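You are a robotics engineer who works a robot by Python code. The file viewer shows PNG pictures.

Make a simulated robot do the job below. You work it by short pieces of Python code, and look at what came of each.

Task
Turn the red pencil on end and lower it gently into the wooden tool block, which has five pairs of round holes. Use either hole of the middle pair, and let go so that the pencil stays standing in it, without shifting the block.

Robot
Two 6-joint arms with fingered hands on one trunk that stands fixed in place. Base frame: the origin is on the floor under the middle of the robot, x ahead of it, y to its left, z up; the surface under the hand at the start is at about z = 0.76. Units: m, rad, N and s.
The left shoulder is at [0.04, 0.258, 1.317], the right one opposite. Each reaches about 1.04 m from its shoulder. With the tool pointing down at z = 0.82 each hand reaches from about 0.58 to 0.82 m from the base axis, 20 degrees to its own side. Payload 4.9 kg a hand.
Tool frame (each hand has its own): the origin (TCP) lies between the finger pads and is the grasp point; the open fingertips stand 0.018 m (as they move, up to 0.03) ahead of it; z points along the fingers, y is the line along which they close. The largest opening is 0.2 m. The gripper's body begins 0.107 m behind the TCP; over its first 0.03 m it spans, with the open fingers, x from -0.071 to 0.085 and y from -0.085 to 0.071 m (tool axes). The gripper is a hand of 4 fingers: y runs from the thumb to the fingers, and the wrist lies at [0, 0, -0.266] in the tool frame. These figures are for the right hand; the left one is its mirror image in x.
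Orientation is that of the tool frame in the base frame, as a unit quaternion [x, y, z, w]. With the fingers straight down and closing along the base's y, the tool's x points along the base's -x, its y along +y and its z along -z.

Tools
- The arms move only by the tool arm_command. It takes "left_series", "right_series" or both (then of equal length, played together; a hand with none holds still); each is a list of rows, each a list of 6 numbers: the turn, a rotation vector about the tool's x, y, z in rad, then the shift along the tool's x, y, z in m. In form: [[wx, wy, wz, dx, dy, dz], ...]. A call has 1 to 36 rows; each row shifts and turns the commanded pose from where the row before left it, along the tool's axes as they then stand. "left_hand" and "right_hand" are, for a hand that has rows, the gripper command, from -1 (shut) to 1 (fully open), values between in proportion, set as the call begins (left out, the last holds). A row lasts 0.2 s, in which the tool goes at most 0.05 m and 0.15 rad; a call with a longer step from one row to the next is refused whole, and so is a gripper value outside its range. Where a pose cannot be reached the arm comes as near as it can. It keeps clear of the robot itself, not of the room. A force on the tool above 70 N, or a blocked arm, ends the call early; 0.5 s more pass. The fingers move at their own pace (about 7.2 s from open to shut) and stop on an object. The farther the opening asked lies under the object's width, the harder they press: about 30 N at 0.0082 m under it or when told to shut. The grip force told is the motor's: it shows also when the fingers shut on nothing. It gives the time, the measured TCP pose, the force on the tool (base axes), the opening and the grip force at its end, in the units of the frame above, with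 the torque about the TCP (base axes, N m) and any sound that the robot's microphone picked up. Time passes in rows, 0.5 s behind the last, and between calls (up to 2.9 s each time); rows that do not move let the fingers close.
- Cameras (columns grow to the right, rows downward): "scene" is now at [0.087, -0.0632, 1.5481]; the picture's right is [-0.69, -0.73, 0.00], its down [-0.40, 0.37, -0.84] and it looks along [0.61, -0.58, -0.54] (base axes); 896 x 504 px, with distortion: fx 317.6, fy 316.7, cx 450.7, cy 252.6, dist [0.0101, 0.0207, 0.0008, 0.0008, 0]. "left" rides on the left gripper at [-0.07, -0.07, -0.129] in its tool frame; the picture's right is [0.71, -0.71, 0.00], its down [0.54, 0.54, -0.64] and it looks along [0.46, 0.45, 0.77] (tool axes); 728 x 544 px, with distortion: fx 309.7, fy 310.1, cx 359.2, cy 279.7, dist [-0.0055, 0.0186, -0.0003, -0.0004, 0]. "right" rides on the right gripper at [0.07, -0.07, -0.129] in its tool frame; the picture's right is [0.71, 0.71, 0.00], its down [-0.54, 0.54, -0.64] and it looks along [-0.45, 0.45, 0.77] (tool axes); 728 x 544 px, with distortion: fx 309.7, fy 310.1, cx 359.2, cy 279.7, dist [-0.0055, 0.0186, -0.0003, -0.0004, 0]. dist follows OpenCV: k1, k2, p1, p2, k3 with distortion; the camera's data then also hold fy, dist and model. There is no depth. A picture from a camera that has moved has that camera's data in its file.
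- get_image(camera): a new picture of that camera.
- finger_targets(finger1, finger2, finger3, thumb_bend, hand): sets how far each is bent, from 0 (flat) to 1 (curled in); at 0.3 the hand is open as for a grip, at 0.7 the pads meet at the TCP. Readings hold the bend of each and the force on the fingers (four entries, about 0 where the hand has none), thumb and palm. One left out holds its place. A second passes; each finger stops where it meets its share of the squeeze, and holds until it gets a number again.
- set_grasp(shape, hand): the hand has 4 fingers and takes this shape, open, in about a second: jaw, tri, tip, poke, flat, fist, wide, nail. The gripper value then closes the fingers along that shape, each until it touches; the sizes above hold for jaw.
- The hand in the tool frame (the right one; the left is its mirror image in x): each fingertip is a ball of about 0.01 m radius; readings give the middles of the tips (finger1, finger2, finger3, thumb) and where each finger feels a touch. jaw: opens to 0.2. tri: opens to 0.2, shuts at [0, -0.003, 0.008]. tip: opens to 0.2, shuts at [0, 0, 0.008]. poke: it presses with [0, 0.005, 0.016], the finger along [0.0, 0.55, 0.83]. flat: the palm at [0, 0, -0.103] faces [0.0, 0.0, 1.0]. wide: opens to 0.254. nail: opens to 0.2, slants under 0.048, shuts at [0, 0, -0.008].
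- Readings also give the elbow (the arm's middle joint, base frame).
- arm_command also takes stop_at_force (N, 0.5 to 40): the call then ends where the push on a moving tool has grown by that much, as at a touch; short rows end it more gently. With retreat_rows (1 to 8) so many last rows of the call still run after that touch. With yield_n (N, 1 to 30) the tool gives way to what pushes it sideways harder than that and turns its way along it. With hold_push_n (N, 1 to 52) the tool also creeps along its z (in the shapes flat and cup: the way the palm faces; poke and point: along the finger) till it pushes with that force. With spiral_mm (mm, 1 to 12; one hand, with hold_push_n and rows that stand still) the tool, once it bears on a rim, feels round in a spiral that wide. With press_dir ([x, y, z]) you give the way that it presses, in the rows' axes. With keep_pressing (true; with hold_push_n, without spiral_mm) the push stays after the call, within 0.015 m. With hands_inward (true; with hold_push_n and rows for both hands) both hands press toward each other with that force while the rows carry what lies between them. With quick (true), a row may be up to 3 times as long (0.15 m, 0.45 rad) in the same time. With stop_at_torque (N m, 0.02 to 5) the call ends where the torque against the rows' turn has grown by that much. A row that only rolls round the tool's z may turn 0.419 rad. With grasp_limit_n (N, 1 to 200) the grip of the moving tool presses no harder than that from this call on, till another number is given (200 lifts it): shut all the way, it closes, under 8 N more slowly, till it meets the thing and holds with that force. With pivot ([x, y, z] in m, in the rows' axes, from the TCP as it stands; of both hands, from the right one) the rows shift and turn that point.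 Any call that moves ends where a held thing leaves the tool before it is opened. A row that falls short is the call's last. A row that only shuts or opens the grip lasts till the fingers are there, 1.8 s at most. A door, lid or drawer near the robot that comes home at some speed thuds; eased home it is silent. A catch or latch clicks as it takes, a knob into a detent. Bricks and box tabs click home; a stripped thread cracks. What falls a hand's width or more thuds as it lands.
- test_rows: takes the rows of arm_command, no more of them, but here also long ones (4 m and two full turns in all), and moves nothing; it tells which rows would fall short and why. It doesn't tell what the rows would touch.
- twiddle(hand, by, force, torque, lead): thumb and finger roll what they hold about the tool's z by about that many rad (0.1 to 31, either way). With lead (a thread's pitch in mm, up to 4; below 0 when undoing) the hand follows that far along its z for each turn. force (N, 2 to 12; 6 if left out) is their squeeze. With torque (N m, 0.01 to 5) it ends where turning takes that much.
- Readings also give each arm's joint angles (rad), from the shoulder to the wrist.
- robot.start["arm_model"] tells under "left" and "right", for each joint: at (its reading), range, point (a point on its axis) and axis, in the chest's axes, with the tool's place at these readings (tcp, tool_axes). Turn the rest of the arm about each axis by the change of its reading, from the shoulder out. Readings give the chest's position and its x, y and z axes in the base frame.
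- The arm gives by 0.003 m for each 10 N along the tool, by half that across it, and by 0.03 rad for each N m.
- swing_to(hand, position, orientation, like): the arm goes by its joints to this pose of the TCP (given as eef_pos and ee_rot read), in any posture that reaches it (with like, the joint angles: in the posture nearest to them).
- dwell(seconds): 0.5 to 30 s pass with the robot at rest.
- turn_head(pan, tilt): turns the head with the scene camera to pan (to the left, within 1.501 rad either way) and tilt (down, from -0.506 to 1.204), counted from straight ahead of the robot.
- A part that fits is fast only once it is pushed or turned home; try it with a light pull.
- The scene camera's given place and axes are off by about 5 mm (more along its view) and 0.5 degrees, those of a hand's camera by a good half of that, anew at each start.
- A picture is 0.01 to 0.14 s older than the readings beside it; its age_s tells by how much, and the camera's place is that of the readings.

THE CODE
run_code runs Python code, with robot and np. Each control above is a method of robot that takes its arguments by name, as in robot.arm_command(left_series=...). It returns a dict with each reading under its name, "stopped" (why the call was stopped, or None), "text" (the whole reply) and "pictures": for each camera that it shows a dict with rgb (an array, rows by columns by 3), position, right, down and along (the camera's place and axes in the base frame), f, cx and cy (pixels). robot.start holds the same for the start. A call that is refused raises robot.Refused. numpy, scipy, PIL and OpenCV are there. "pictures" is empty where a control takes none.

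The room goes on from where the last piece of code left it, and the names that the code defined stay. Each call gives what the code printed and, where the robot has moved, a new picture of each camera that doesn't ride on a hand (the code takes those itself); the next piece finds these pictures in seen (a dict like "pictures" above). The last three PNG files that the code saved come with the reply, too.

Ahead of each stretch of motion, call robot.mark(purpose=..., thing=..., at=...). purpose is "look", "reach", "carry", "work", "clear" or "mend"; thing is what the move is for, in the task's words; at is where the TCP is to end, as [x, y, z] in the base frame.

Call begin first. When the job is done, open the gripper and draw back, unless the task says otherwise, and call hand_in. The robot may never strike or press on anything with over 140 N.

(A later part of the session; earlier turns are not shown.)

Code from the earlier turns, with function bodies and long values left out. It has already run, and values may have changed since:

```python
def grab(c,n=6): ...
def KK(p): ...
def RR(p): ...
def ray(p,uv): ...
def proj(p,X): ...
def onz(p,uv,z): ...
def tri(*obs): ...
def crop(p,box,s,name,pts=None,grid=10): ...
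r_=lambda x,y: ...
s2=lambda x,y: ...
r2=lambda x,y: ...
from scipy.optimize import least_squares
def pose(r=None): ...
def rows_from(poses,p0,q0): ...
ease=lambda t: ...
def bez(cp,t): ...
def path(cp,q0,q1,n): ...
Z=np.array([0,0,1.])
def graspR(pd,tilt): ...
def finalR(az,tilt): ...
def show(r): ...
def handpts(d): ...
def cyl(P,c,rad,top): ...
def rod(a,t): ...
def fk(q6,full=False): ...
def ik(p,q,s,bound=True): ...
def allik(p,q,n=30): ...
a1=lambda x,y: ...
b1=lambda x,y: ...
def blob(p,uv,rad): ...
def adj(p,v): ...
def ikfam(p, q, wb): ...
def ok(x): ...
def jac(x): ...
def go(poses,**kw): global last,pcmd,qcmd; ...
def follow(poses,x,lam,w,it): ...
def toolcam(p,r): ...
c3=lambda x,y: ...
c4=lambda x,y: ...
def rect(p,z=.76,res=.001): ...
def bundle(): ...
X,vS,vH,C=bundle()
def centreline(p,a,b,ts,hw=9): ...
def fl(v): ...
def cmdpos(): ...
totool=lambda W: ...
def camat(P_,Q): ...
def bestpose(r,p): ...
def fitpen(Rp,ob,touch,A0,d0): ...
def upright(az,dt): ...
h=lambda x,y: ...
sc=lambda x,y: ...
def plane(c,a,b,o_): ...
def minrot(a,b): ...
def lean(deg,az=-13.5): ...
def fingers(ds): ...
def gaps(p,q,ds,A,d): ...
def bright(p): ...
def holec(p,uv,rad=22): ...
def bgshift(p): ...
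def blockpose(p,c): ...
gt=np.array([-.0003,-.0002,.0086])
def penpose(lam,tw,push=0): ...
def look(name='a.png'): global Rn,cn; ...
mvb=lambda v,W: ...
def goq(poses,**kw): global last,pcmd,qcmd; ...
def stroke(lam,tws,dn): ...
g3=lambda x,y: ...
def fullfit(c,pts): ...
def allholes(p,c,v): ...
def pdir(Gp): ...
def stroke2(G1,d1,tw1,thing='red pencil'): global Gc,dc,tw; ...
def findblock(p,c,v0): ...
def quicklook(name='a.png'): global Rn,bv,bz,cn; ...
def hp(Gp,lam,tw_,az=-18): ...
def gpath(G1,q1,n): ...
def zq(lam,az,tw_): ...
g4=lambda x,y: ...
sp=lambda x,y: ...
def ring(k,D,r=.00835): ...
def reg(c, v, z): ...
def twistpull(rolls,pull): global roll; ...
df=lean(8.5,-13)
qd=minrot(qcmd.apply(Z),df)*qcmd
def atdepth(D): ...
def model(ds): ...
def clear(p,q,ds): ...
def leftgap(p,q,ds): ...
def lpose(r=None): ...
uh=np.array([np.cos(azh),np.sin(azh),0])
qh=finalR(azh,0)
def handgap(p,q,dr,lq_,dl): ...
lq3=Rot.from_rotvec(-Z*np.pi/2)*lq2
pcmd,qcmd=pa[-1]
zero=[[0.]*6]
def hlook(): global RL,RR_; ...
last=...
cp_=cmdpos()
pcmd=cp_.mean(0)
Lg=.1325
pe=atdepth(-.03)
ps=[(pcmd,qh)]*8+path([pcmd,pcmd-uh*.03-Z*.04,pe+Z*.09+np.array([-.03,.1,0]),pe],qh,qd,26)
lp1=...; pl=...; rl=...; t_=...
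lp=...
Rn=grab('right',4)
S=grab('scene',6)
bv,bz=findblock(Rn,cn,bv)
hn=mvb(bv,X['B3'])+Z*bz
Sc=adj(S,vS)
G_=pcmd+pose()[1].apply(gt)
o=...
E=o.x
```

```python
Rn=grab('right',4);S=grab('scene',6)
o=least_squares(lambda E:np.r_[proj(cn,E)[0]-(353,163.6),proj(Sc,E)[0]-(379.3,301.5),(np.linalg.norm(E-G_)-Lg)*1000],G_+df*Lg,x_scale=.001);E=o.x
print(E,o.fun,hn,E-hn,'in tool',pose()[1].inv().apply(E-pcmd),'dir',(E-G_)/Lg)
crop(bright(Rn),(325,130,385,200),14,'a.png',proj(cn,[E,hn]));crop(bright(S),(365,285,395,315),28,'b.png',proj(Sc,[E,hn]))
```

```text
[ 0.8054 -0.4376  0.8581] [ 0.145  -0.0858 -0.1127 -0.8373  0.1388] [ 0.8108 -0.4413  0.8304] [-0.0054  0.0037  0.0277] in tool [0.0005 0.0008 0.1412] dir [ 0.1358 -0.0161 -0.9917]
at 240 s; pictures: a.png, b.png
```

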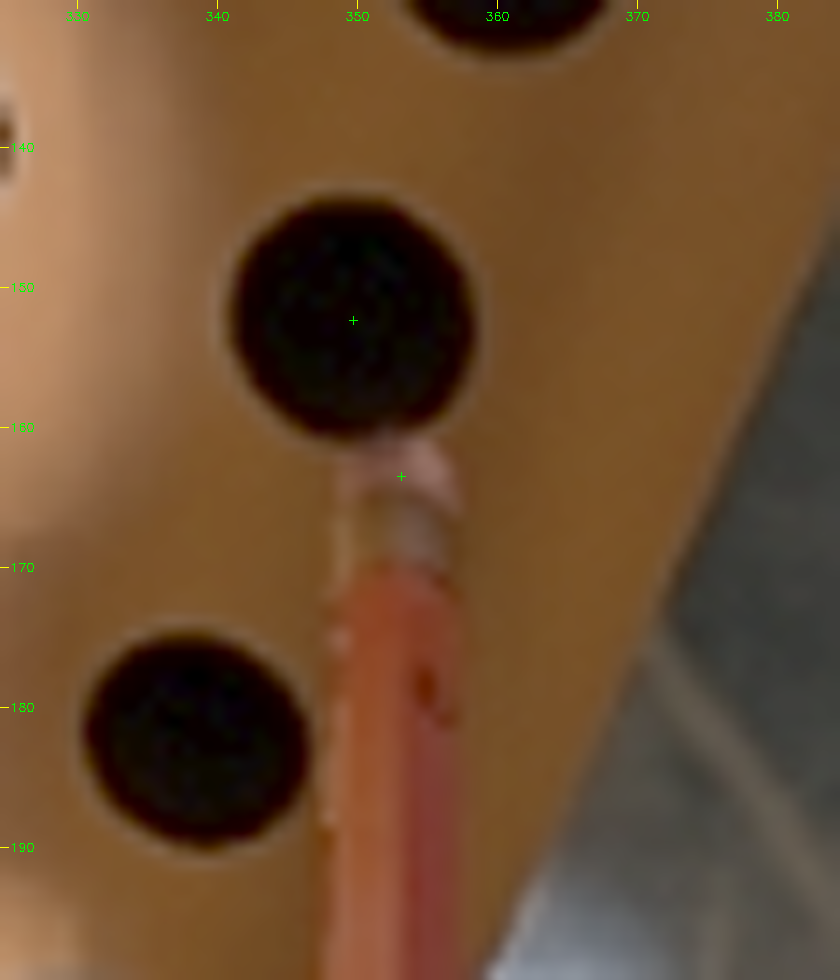

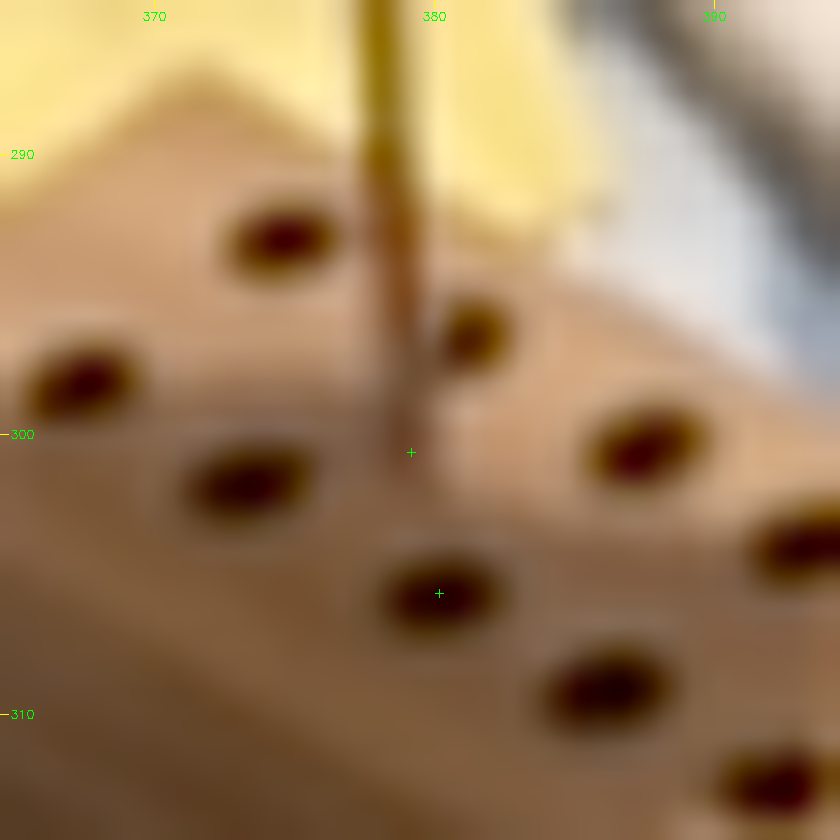

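```python
d_=hn+np.array([-.0012,.0002,-.005])-E
p1=pcmd+d_
robot.mark(purpose='carry',thing='red pencil',at=[float(x) for x in p1])
goq(path([pcmd,pcmd+d_*[.8,1,.5],p1],qcmd,qcmd,9),stop_at_force=2.0)
print(pose()[0]-pcmd,(qcmd.inv()*pose()[1]).as_rotvec())
quicklook();crop(bright(Rn),(325,140,385,200),14,'b.png')
S=grab('scene',4);crop(bright(S),(365,285,395,315),28,'c.png')
```

```text
[ 0.0011  0.0006 -0.0022] [-0.0078  0.0023 -0.0037]
t 242.8 F None [0.4, -0.4, 0.3] T [-0.01, 0.04, 0.01] [6.5, 6.4, 6.1, 0.1, 5.5, 0.0] None []
  block mm [-9.1  5.7] z 2.2 yaw 4.49 res 0.16 6 of 6
at 244 s; pictures: scene, a.png, b.png, c.png
```

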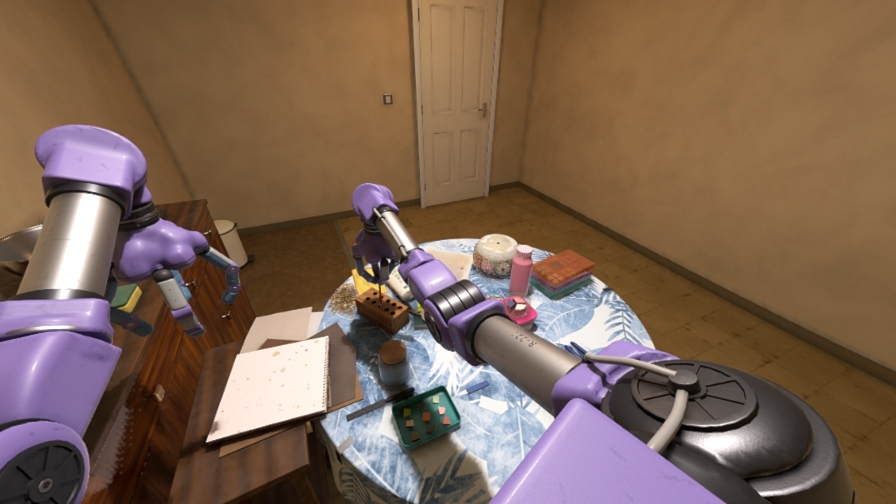

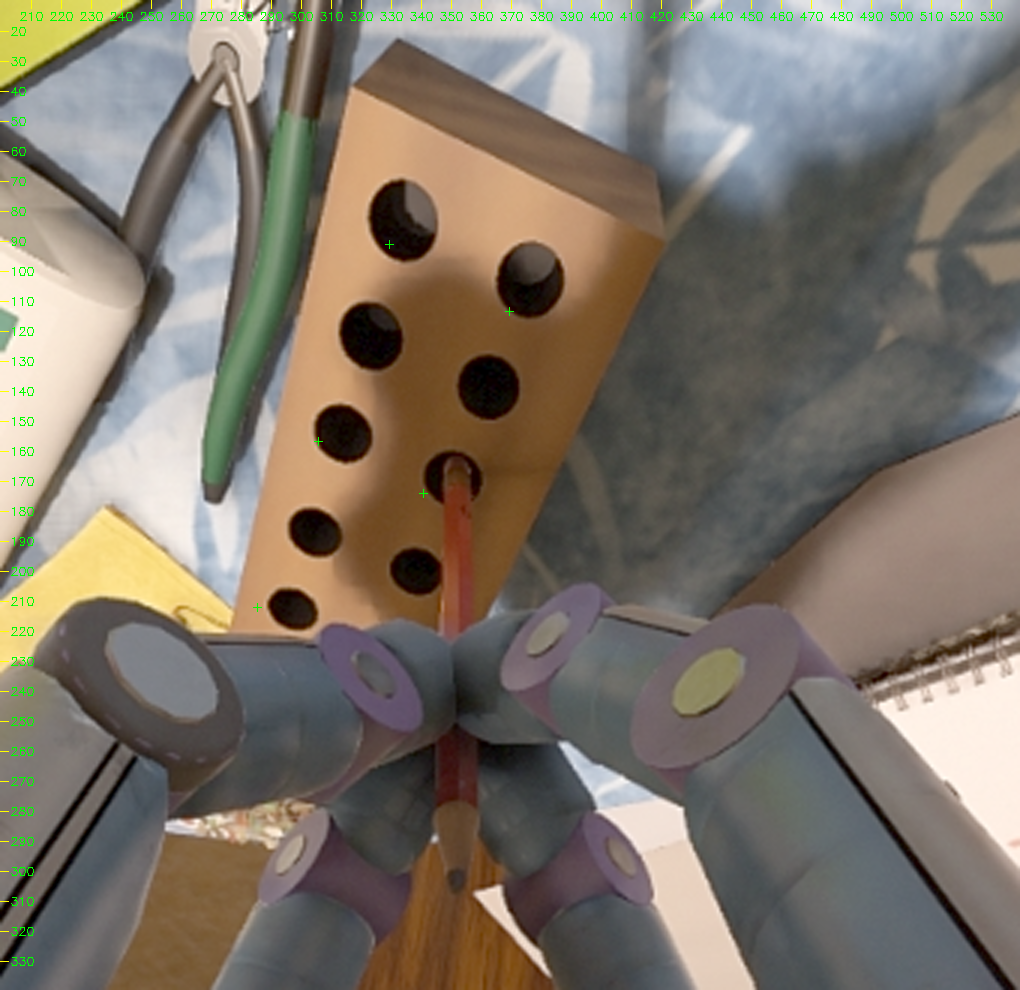

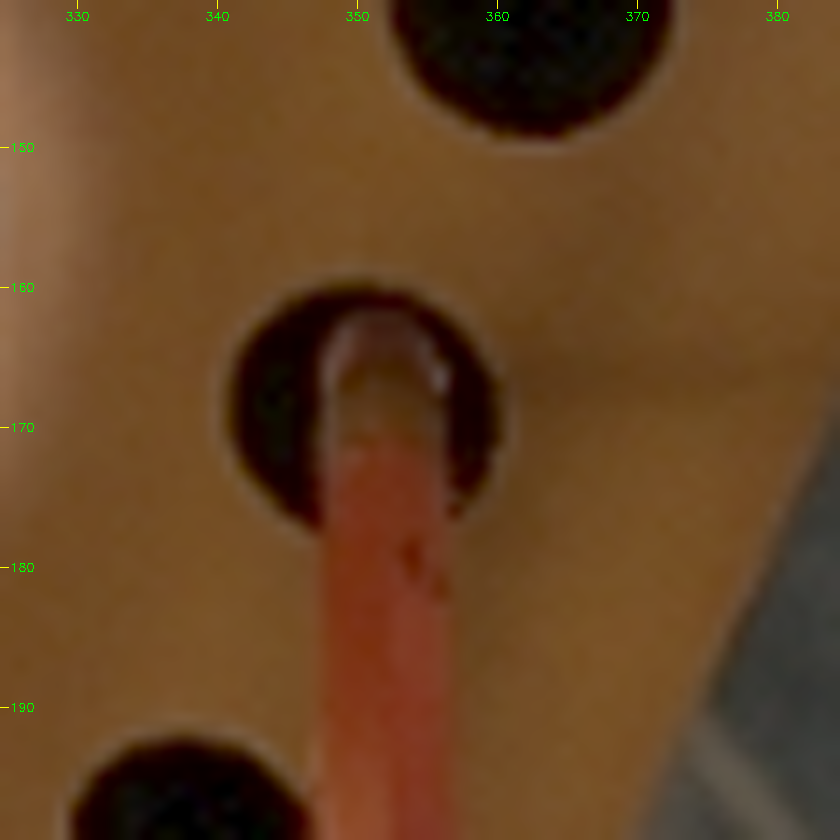

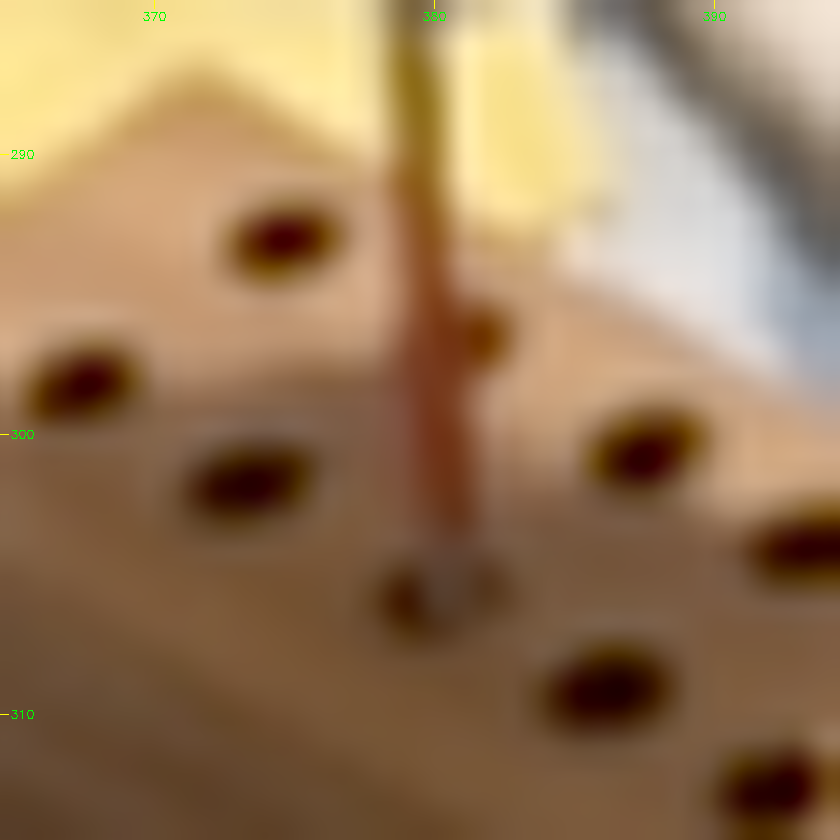

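```python
Pm=pcmd.copy();dv=np.array([.15,-.035,-1.])
Ds=[.007,.011,.015,.019,.022,.024,.0255,.027,.028,.029,.030,.031,.032,.033,.034,.035,.036,.037]
ps=[(Pm+dv*(D-.005),qcmd) for D in Ds]
robot.mark(purpose='carry',thing='red pencil',at=[float(x) for x in ps[-1][0]])
goq(ps,stop_at_force=1.8)
if last['stopped']:pcmd=cmdpos().mean(0)
print(pose()[0]-pcmd,'depth',.005+Pm[2]-pcmd[2])
quicklook();crop(bright(Rn),(325,140,385,220),12,'b.png')
S=grab('scene',4);crop(bright(S),(365,285,395,315),28,'c.png')
```

```text
[ 0.0014  0.0015 -0.0018] depth 0.03700000000000003
t 248.5 F None [0.5, -0.8, 0.2] T [0.0, -0.01, -0.01] [6.0, 5.9, 6.3, 0.1, 5.8, 0.0] None []
  block mm [-10.2   4.7] z 1.7 yaw 4.72 res 0.08 4 of 4
at 250 s; pictures: scene, a.png, b.png, c.png
```

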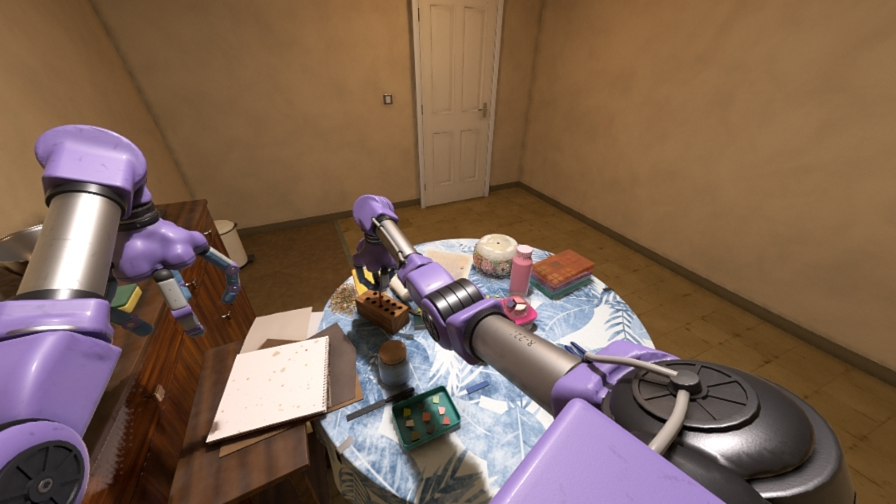

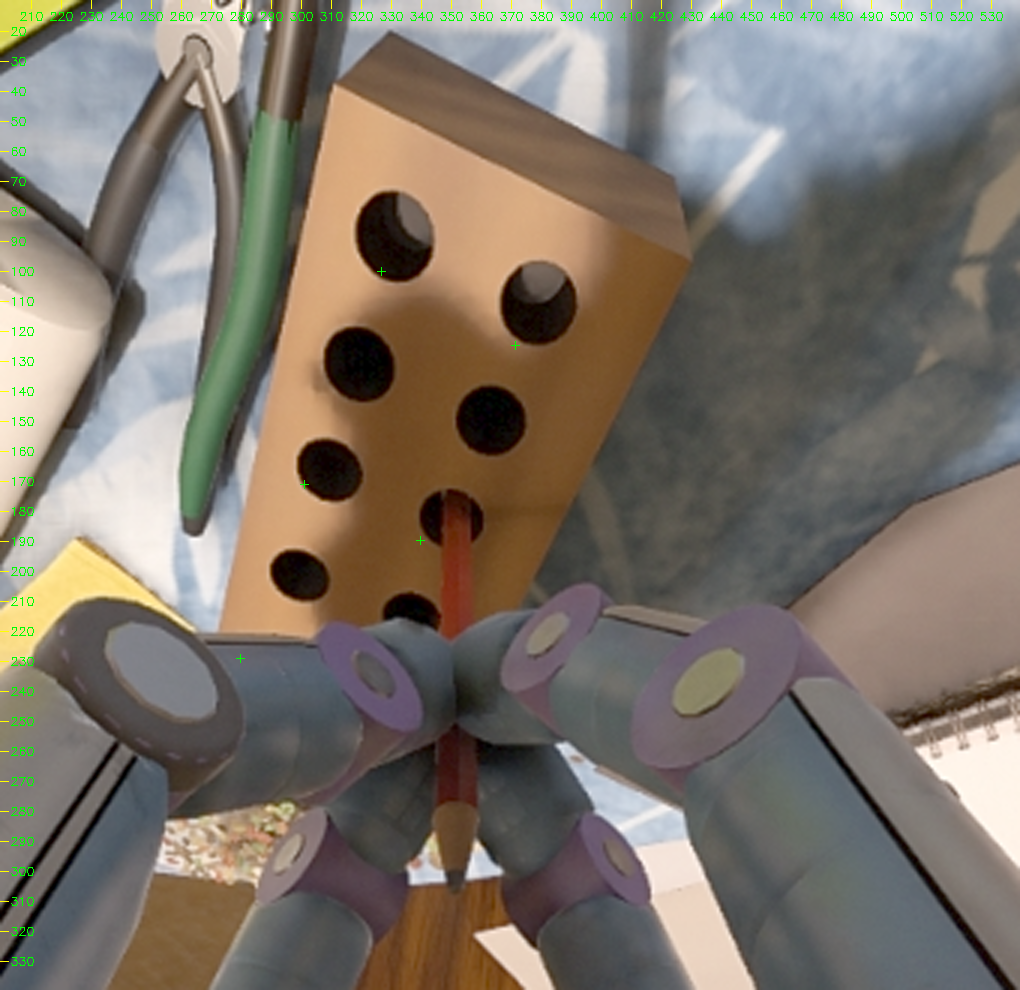

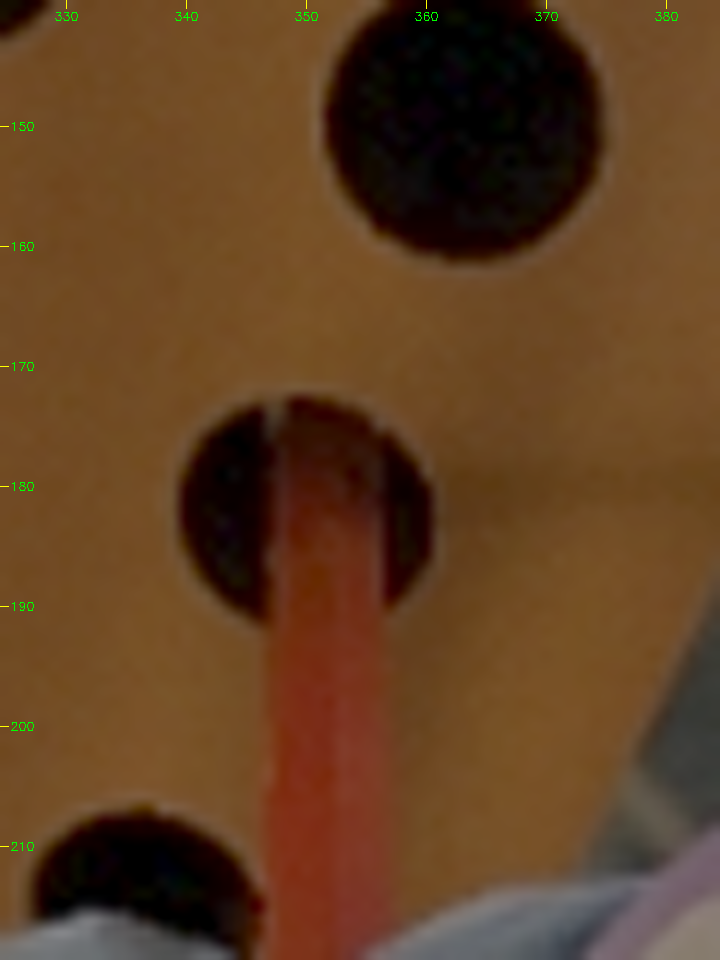

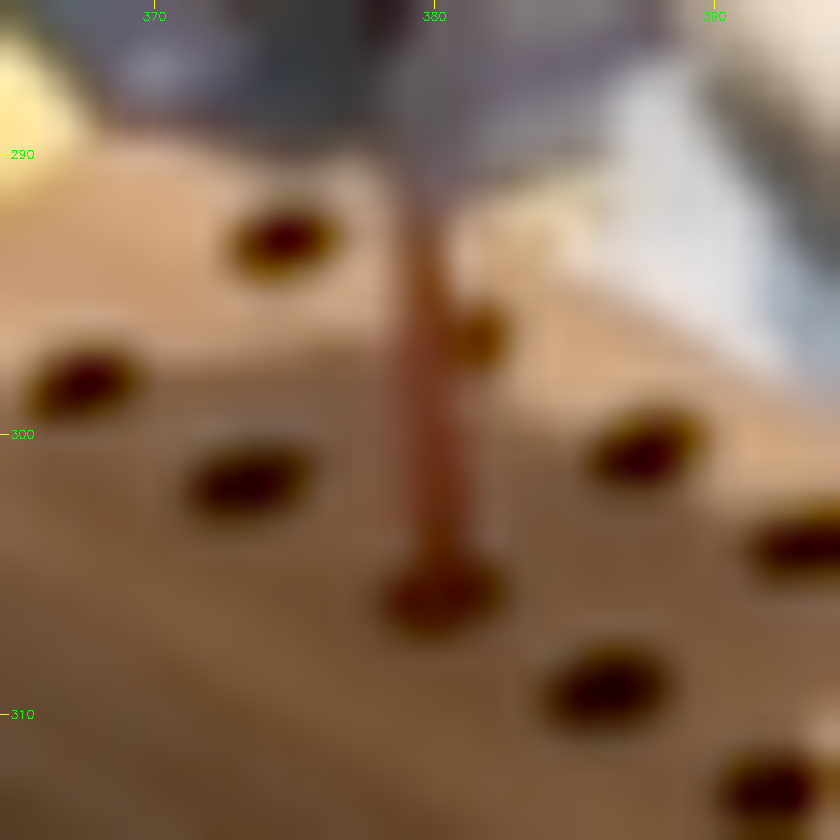

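```python
P2=pcmd.copy();dv=np.array([.05,-.05,-1.])
Ds=[.039,.041,.043,.045,.047,.049,.0505,.052,.053,.054,.055,.056,.057,.058,.059,.060]
ps=[(P2+dv*(D-.037),qcmd) for D in Ds]
robot.mark(purpose='carry',thing='red pencil',at=[float(x) for x in ps[-1][0]])
goq(ps,stop_at_force=1.8)
if last['stopped']:pcmd=cmdpos().mean(0)
print(pose()[0]-pcmd,'depth',.005+Pm[2]-pcmd[2])
quicklook();crop(bright(Rn),(325,140,385,220),12,'b.png')
S=grab('scene',4);crop(bright(S),(365,285,395,315),28,'c.png')
```

```text
[-0.0002 -0.0008  0.0006] depth 0.053938997252461096
t 252.8 F None [-0.2, 0.1, 0.6] T [-0.02, 0.0, 0.02] [6.4, 5.9, 6.0, 0.0, 5.7, 0.0] stopped in row 11 (right hand): the force on the tool changed by as much as was asked; the commanded pose now lies on the row's line, as far along as the tool got []
  block mm [-8.9  5.1] z -0.8 yaw 4.77 res 0.23 4 of 4
at 255 s; pictures: scene, a.png, b.png, c.png
```

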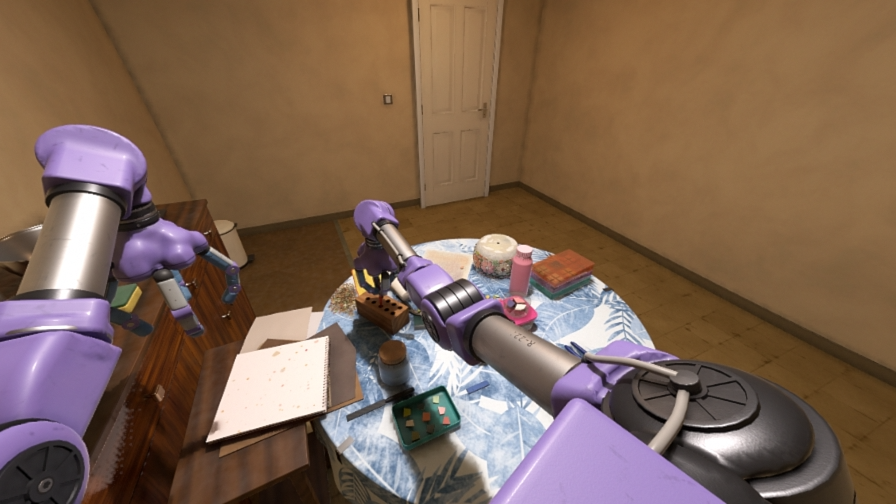

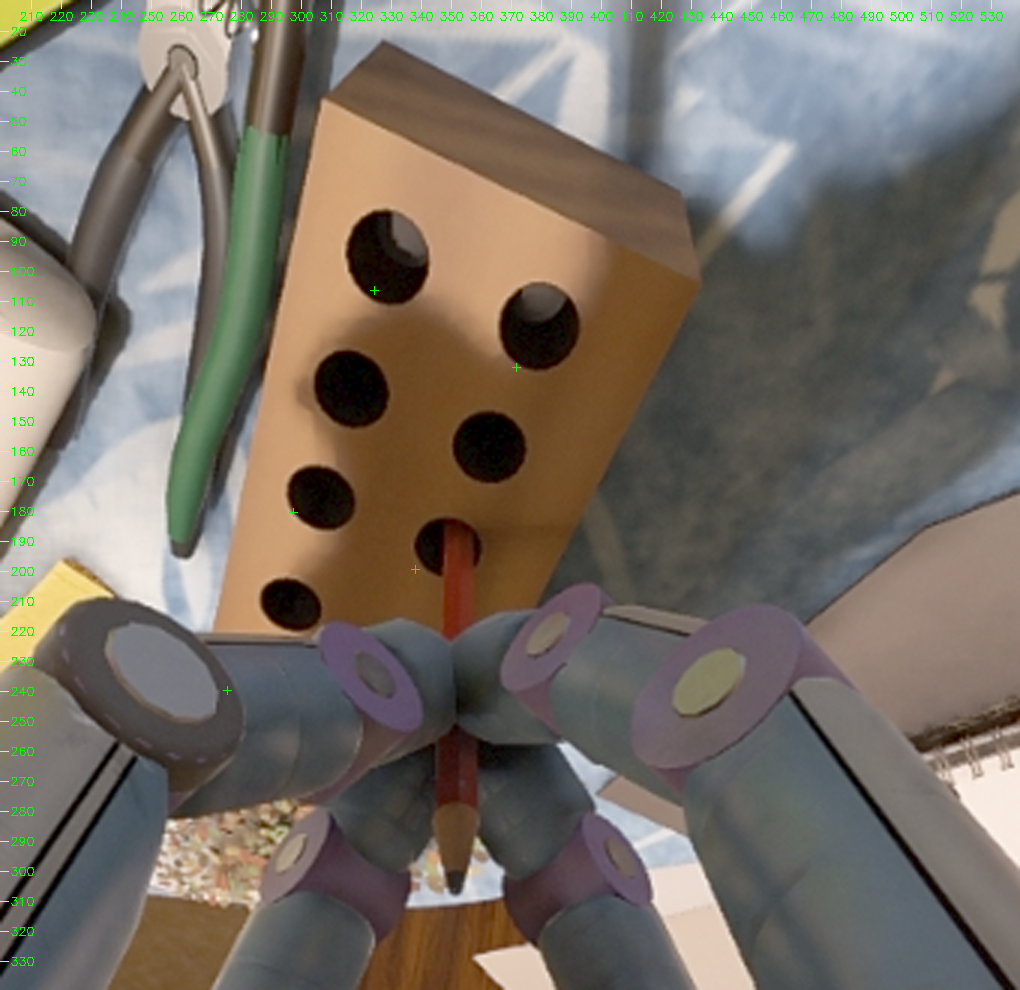

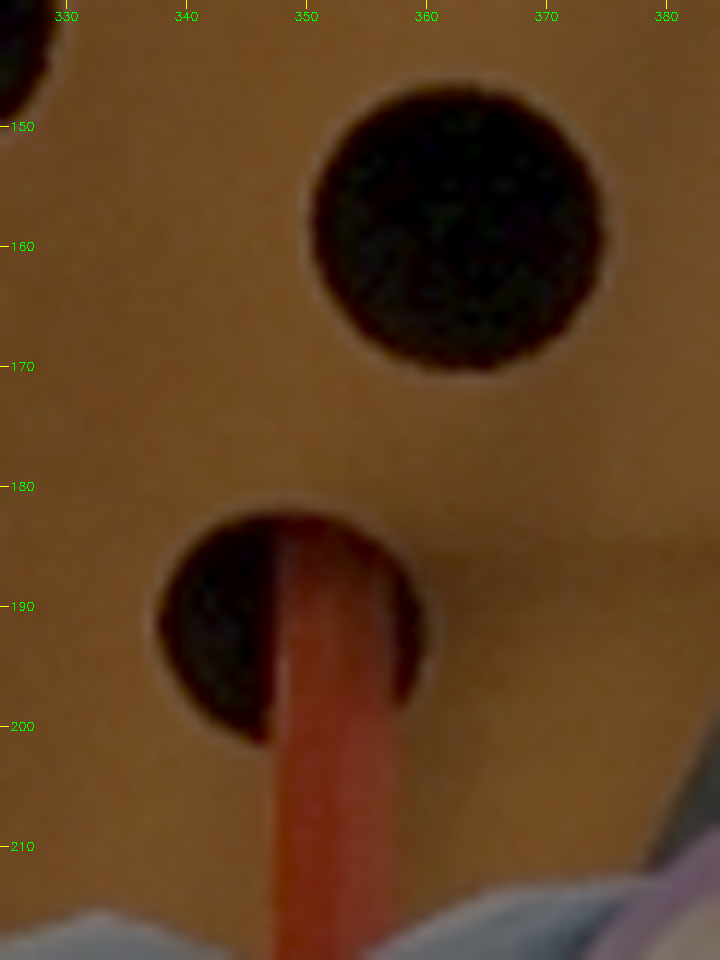

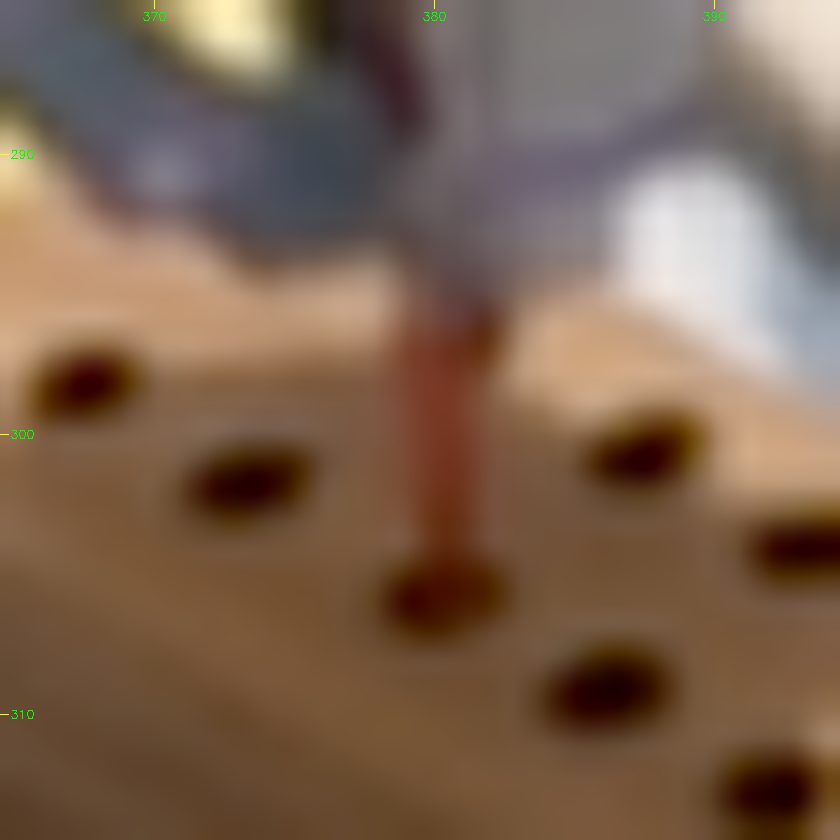

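```python
P3=pcmd.copy()
ps=[(P3+np.array([0,-.0003*i,-.0007*i]),qcmd) for i in(1,2,3,3,3,3)]
robot.mark(purpose='carry',thing='red pencil',at=[float(x) for x in ps[-1][0]])
goq(ps,grasp_limit_n=3)
if last['stopped']:pcmd=cmdpos().mean(0)
print(pose()[0]-pcmd,'depth',.005+Pm[2]-pcmd[2])
quicklook();crop(bright(Rn),(320,170,390,320),7,'b.png')
```

```text
[0.0003 0.001  0.0027] depth 0.05603899725246109
t 256.2 F [-0.38, -0.08, 3.32] [-0.1, 0.0, 3.2] T [0.01, -0.01, -0.03] [3.8, 3.5, 4.1, 0.0, 3.2, 0.1] None []
  block mm [-8.7  5.2] z -2.5 yaw 4.81 res 0.14 4 of 4
at 256 s; pictures: scene, a.png, b.png
```

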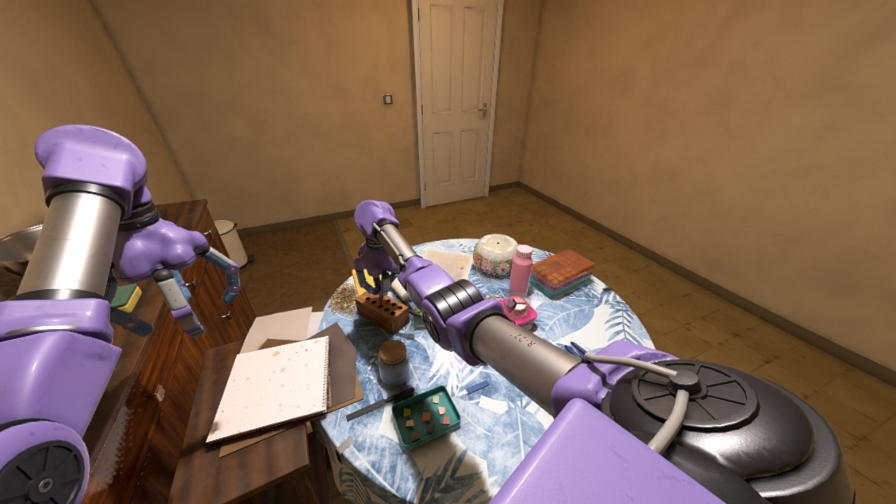

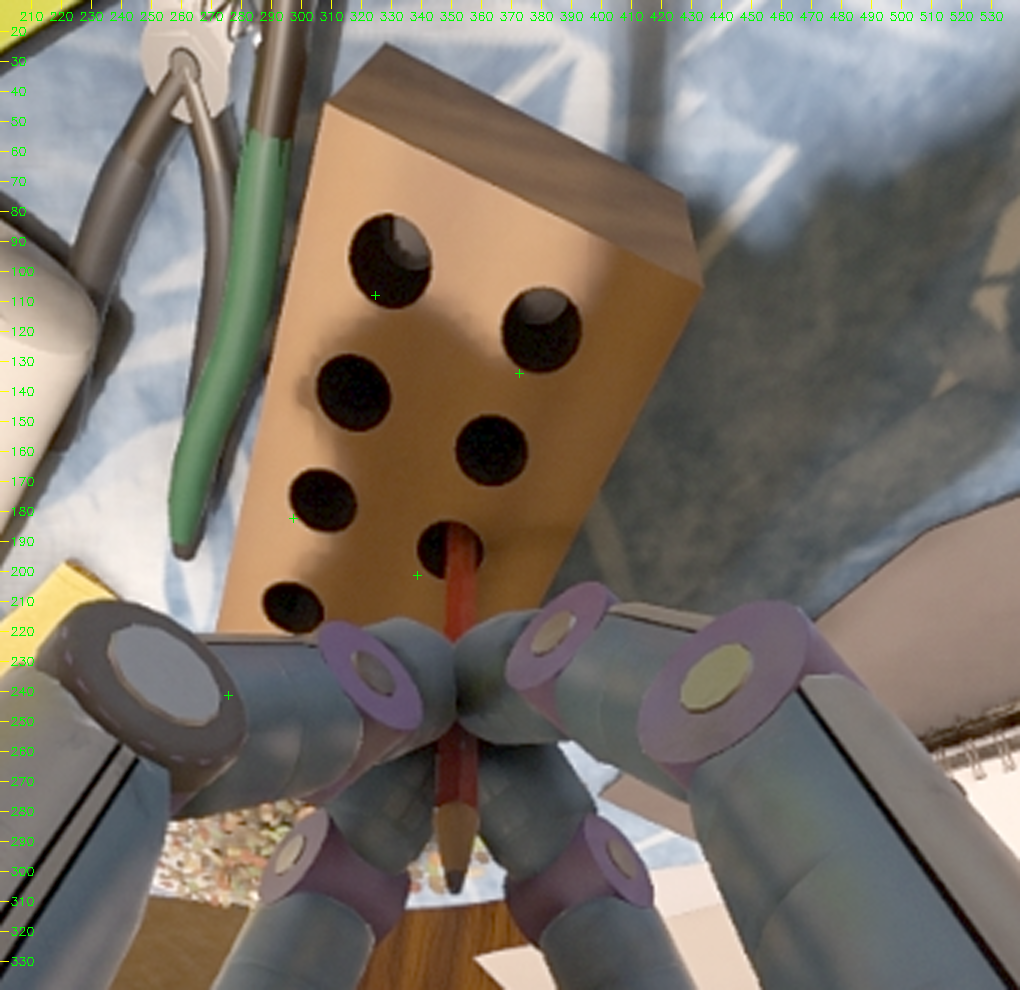

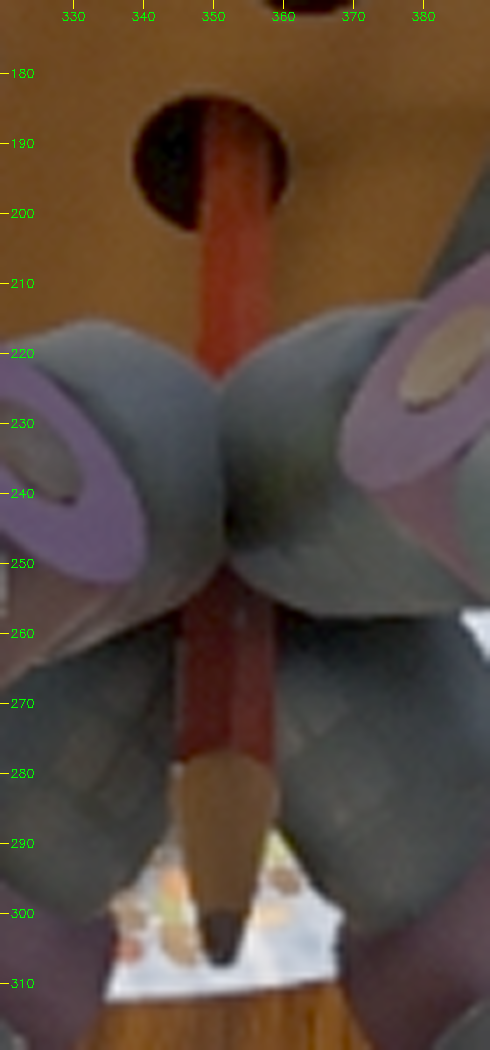

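```python
robot.mark(purpose='clear',thing='red pencil',at=[float(x) for x in pcmd])
last=robot.arm_command(right_series=zero*3,right_hand=-0.4)
print(last['right_fingertips'])
quicklook();crop(bright(Rn),(300,170,410,340),6,'b.png')
S=grab('scene',4);crop(bright(S),(350,255,410,335),12,'c.png')
```

```text
[[0.0399, 0.0005, 0.0076], [0.0, 0.0407, 0.0077], [-0.0401, -0.0003, 0.0082], [0.0, -0.0394, 0.0082]]
t 258.2 F [-0.31, -0.01, 0.88] [0.0, 0.5, -1.0] T [-0.02, 0.01, 0.04] [0.0, 0.0, 0.0, 0.1, 0.1, 0.0] None []
  block mm [-8.3  4.4] z -0.2 yaw 4.56 res 0.21 5 of 5
at 260 s; pictures: scene, a.png, b.png, c.png
```

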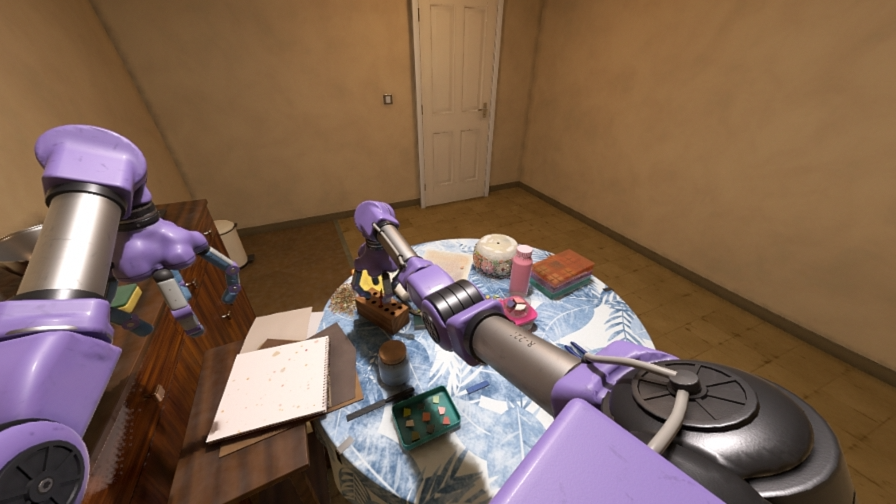

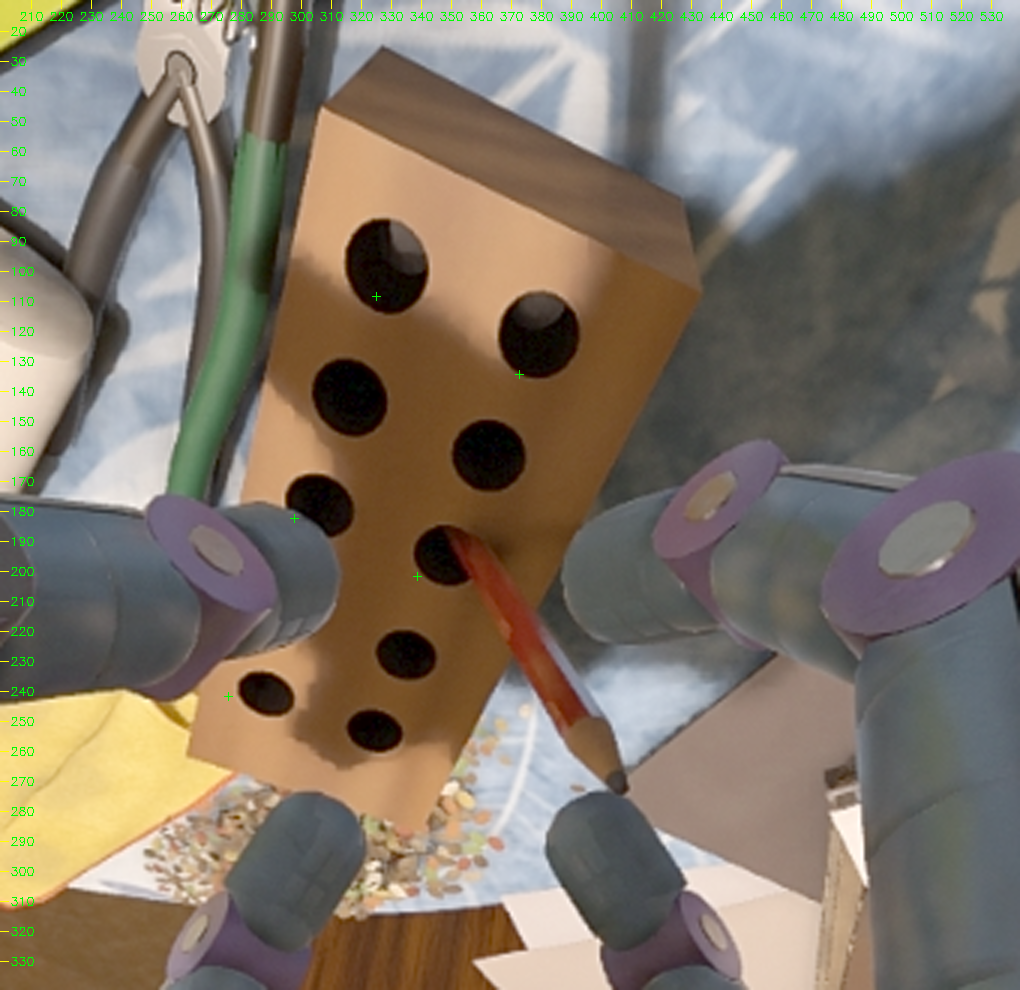

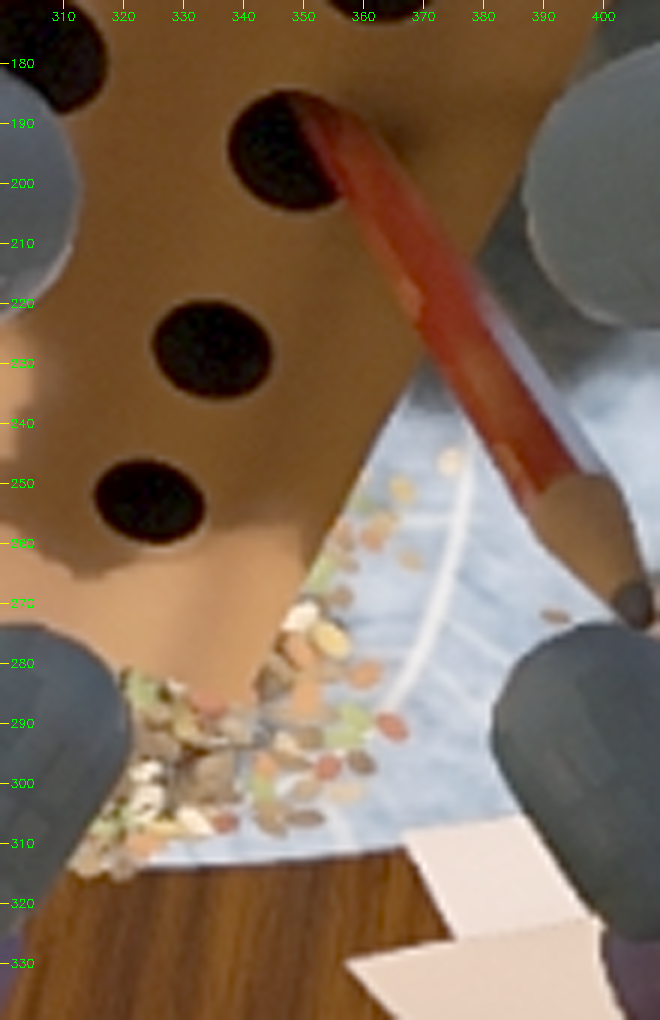

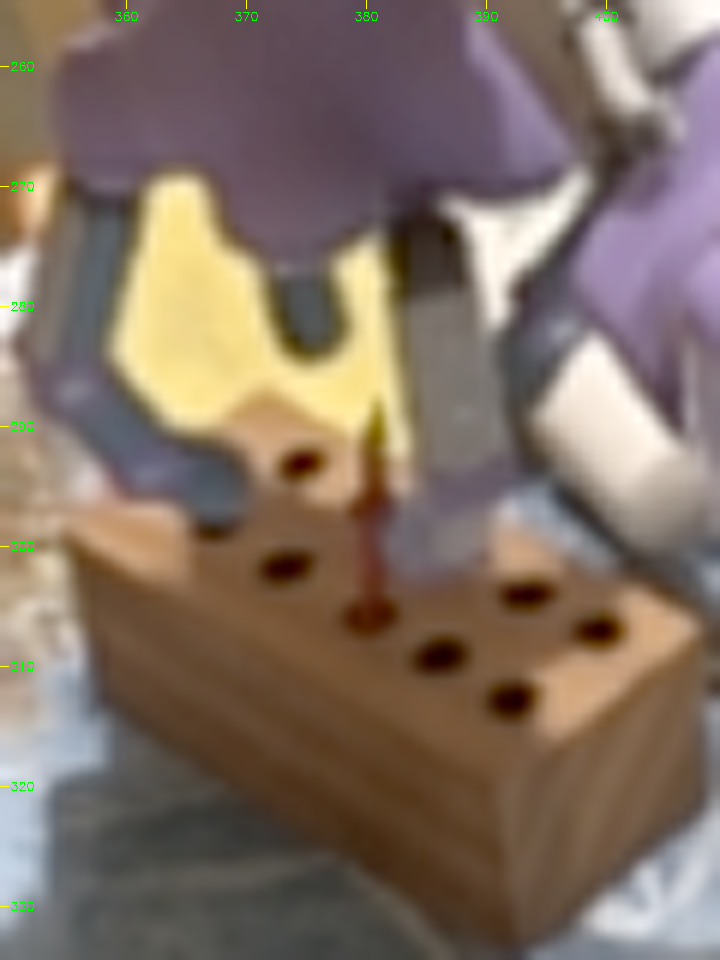

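```python
Rprev=Rn;Sprev=S
hn=mvb(bv,X['B3'])+Z*bz
Sc=adj(S,vS);Sc['position']=Sc['position']+hn-onz(Sc,(380.2,305.7),hn[2])
T_,e=tri((cn,(406,272)),(Sc,(381,287.5)));M_=onz(cn,(355,191.5),hn[2]);v_=T_-M_;L_=np.linalg.norm(v_)
print(T_,e,M_-hn,v_/L_,L_,'lean',np.degrees(np.arccos(v_[2]/L_)),'eraser',T_-v_/L_*.1745-hn)
quicklook();crop(bright(Rn),(300,170,420,300),7,'b.png')
S=grab('scene',4);crop(bright(S),(350,255,410,335),12,'c.png')
```

```text
[ 0.7656 -0.4292  0.9415] [0.00033382732283598784, 0.0003338273228359394] [-0.0049  0.0025  0.    ] [-0.3576  0.0889  0.9296] 0.12179477808972654 lean 21.622656939359665 eraser [ 0.0139 -0.0021 -0.049 ]
t 258.2 F [-0.31, -0.01, 0.88] [0.0, 0.5, -1.0] T [-0.02, 0.01, 0.04] [0.0, 0.0, 0.0, 0.1, 0.1, 0.0] None []
  block mm [-8.1  4.6] z -0.5 yaw 4.4 res 0.68 6 of 6
at 264 s; pictures: a.png, b.png, c.png
```

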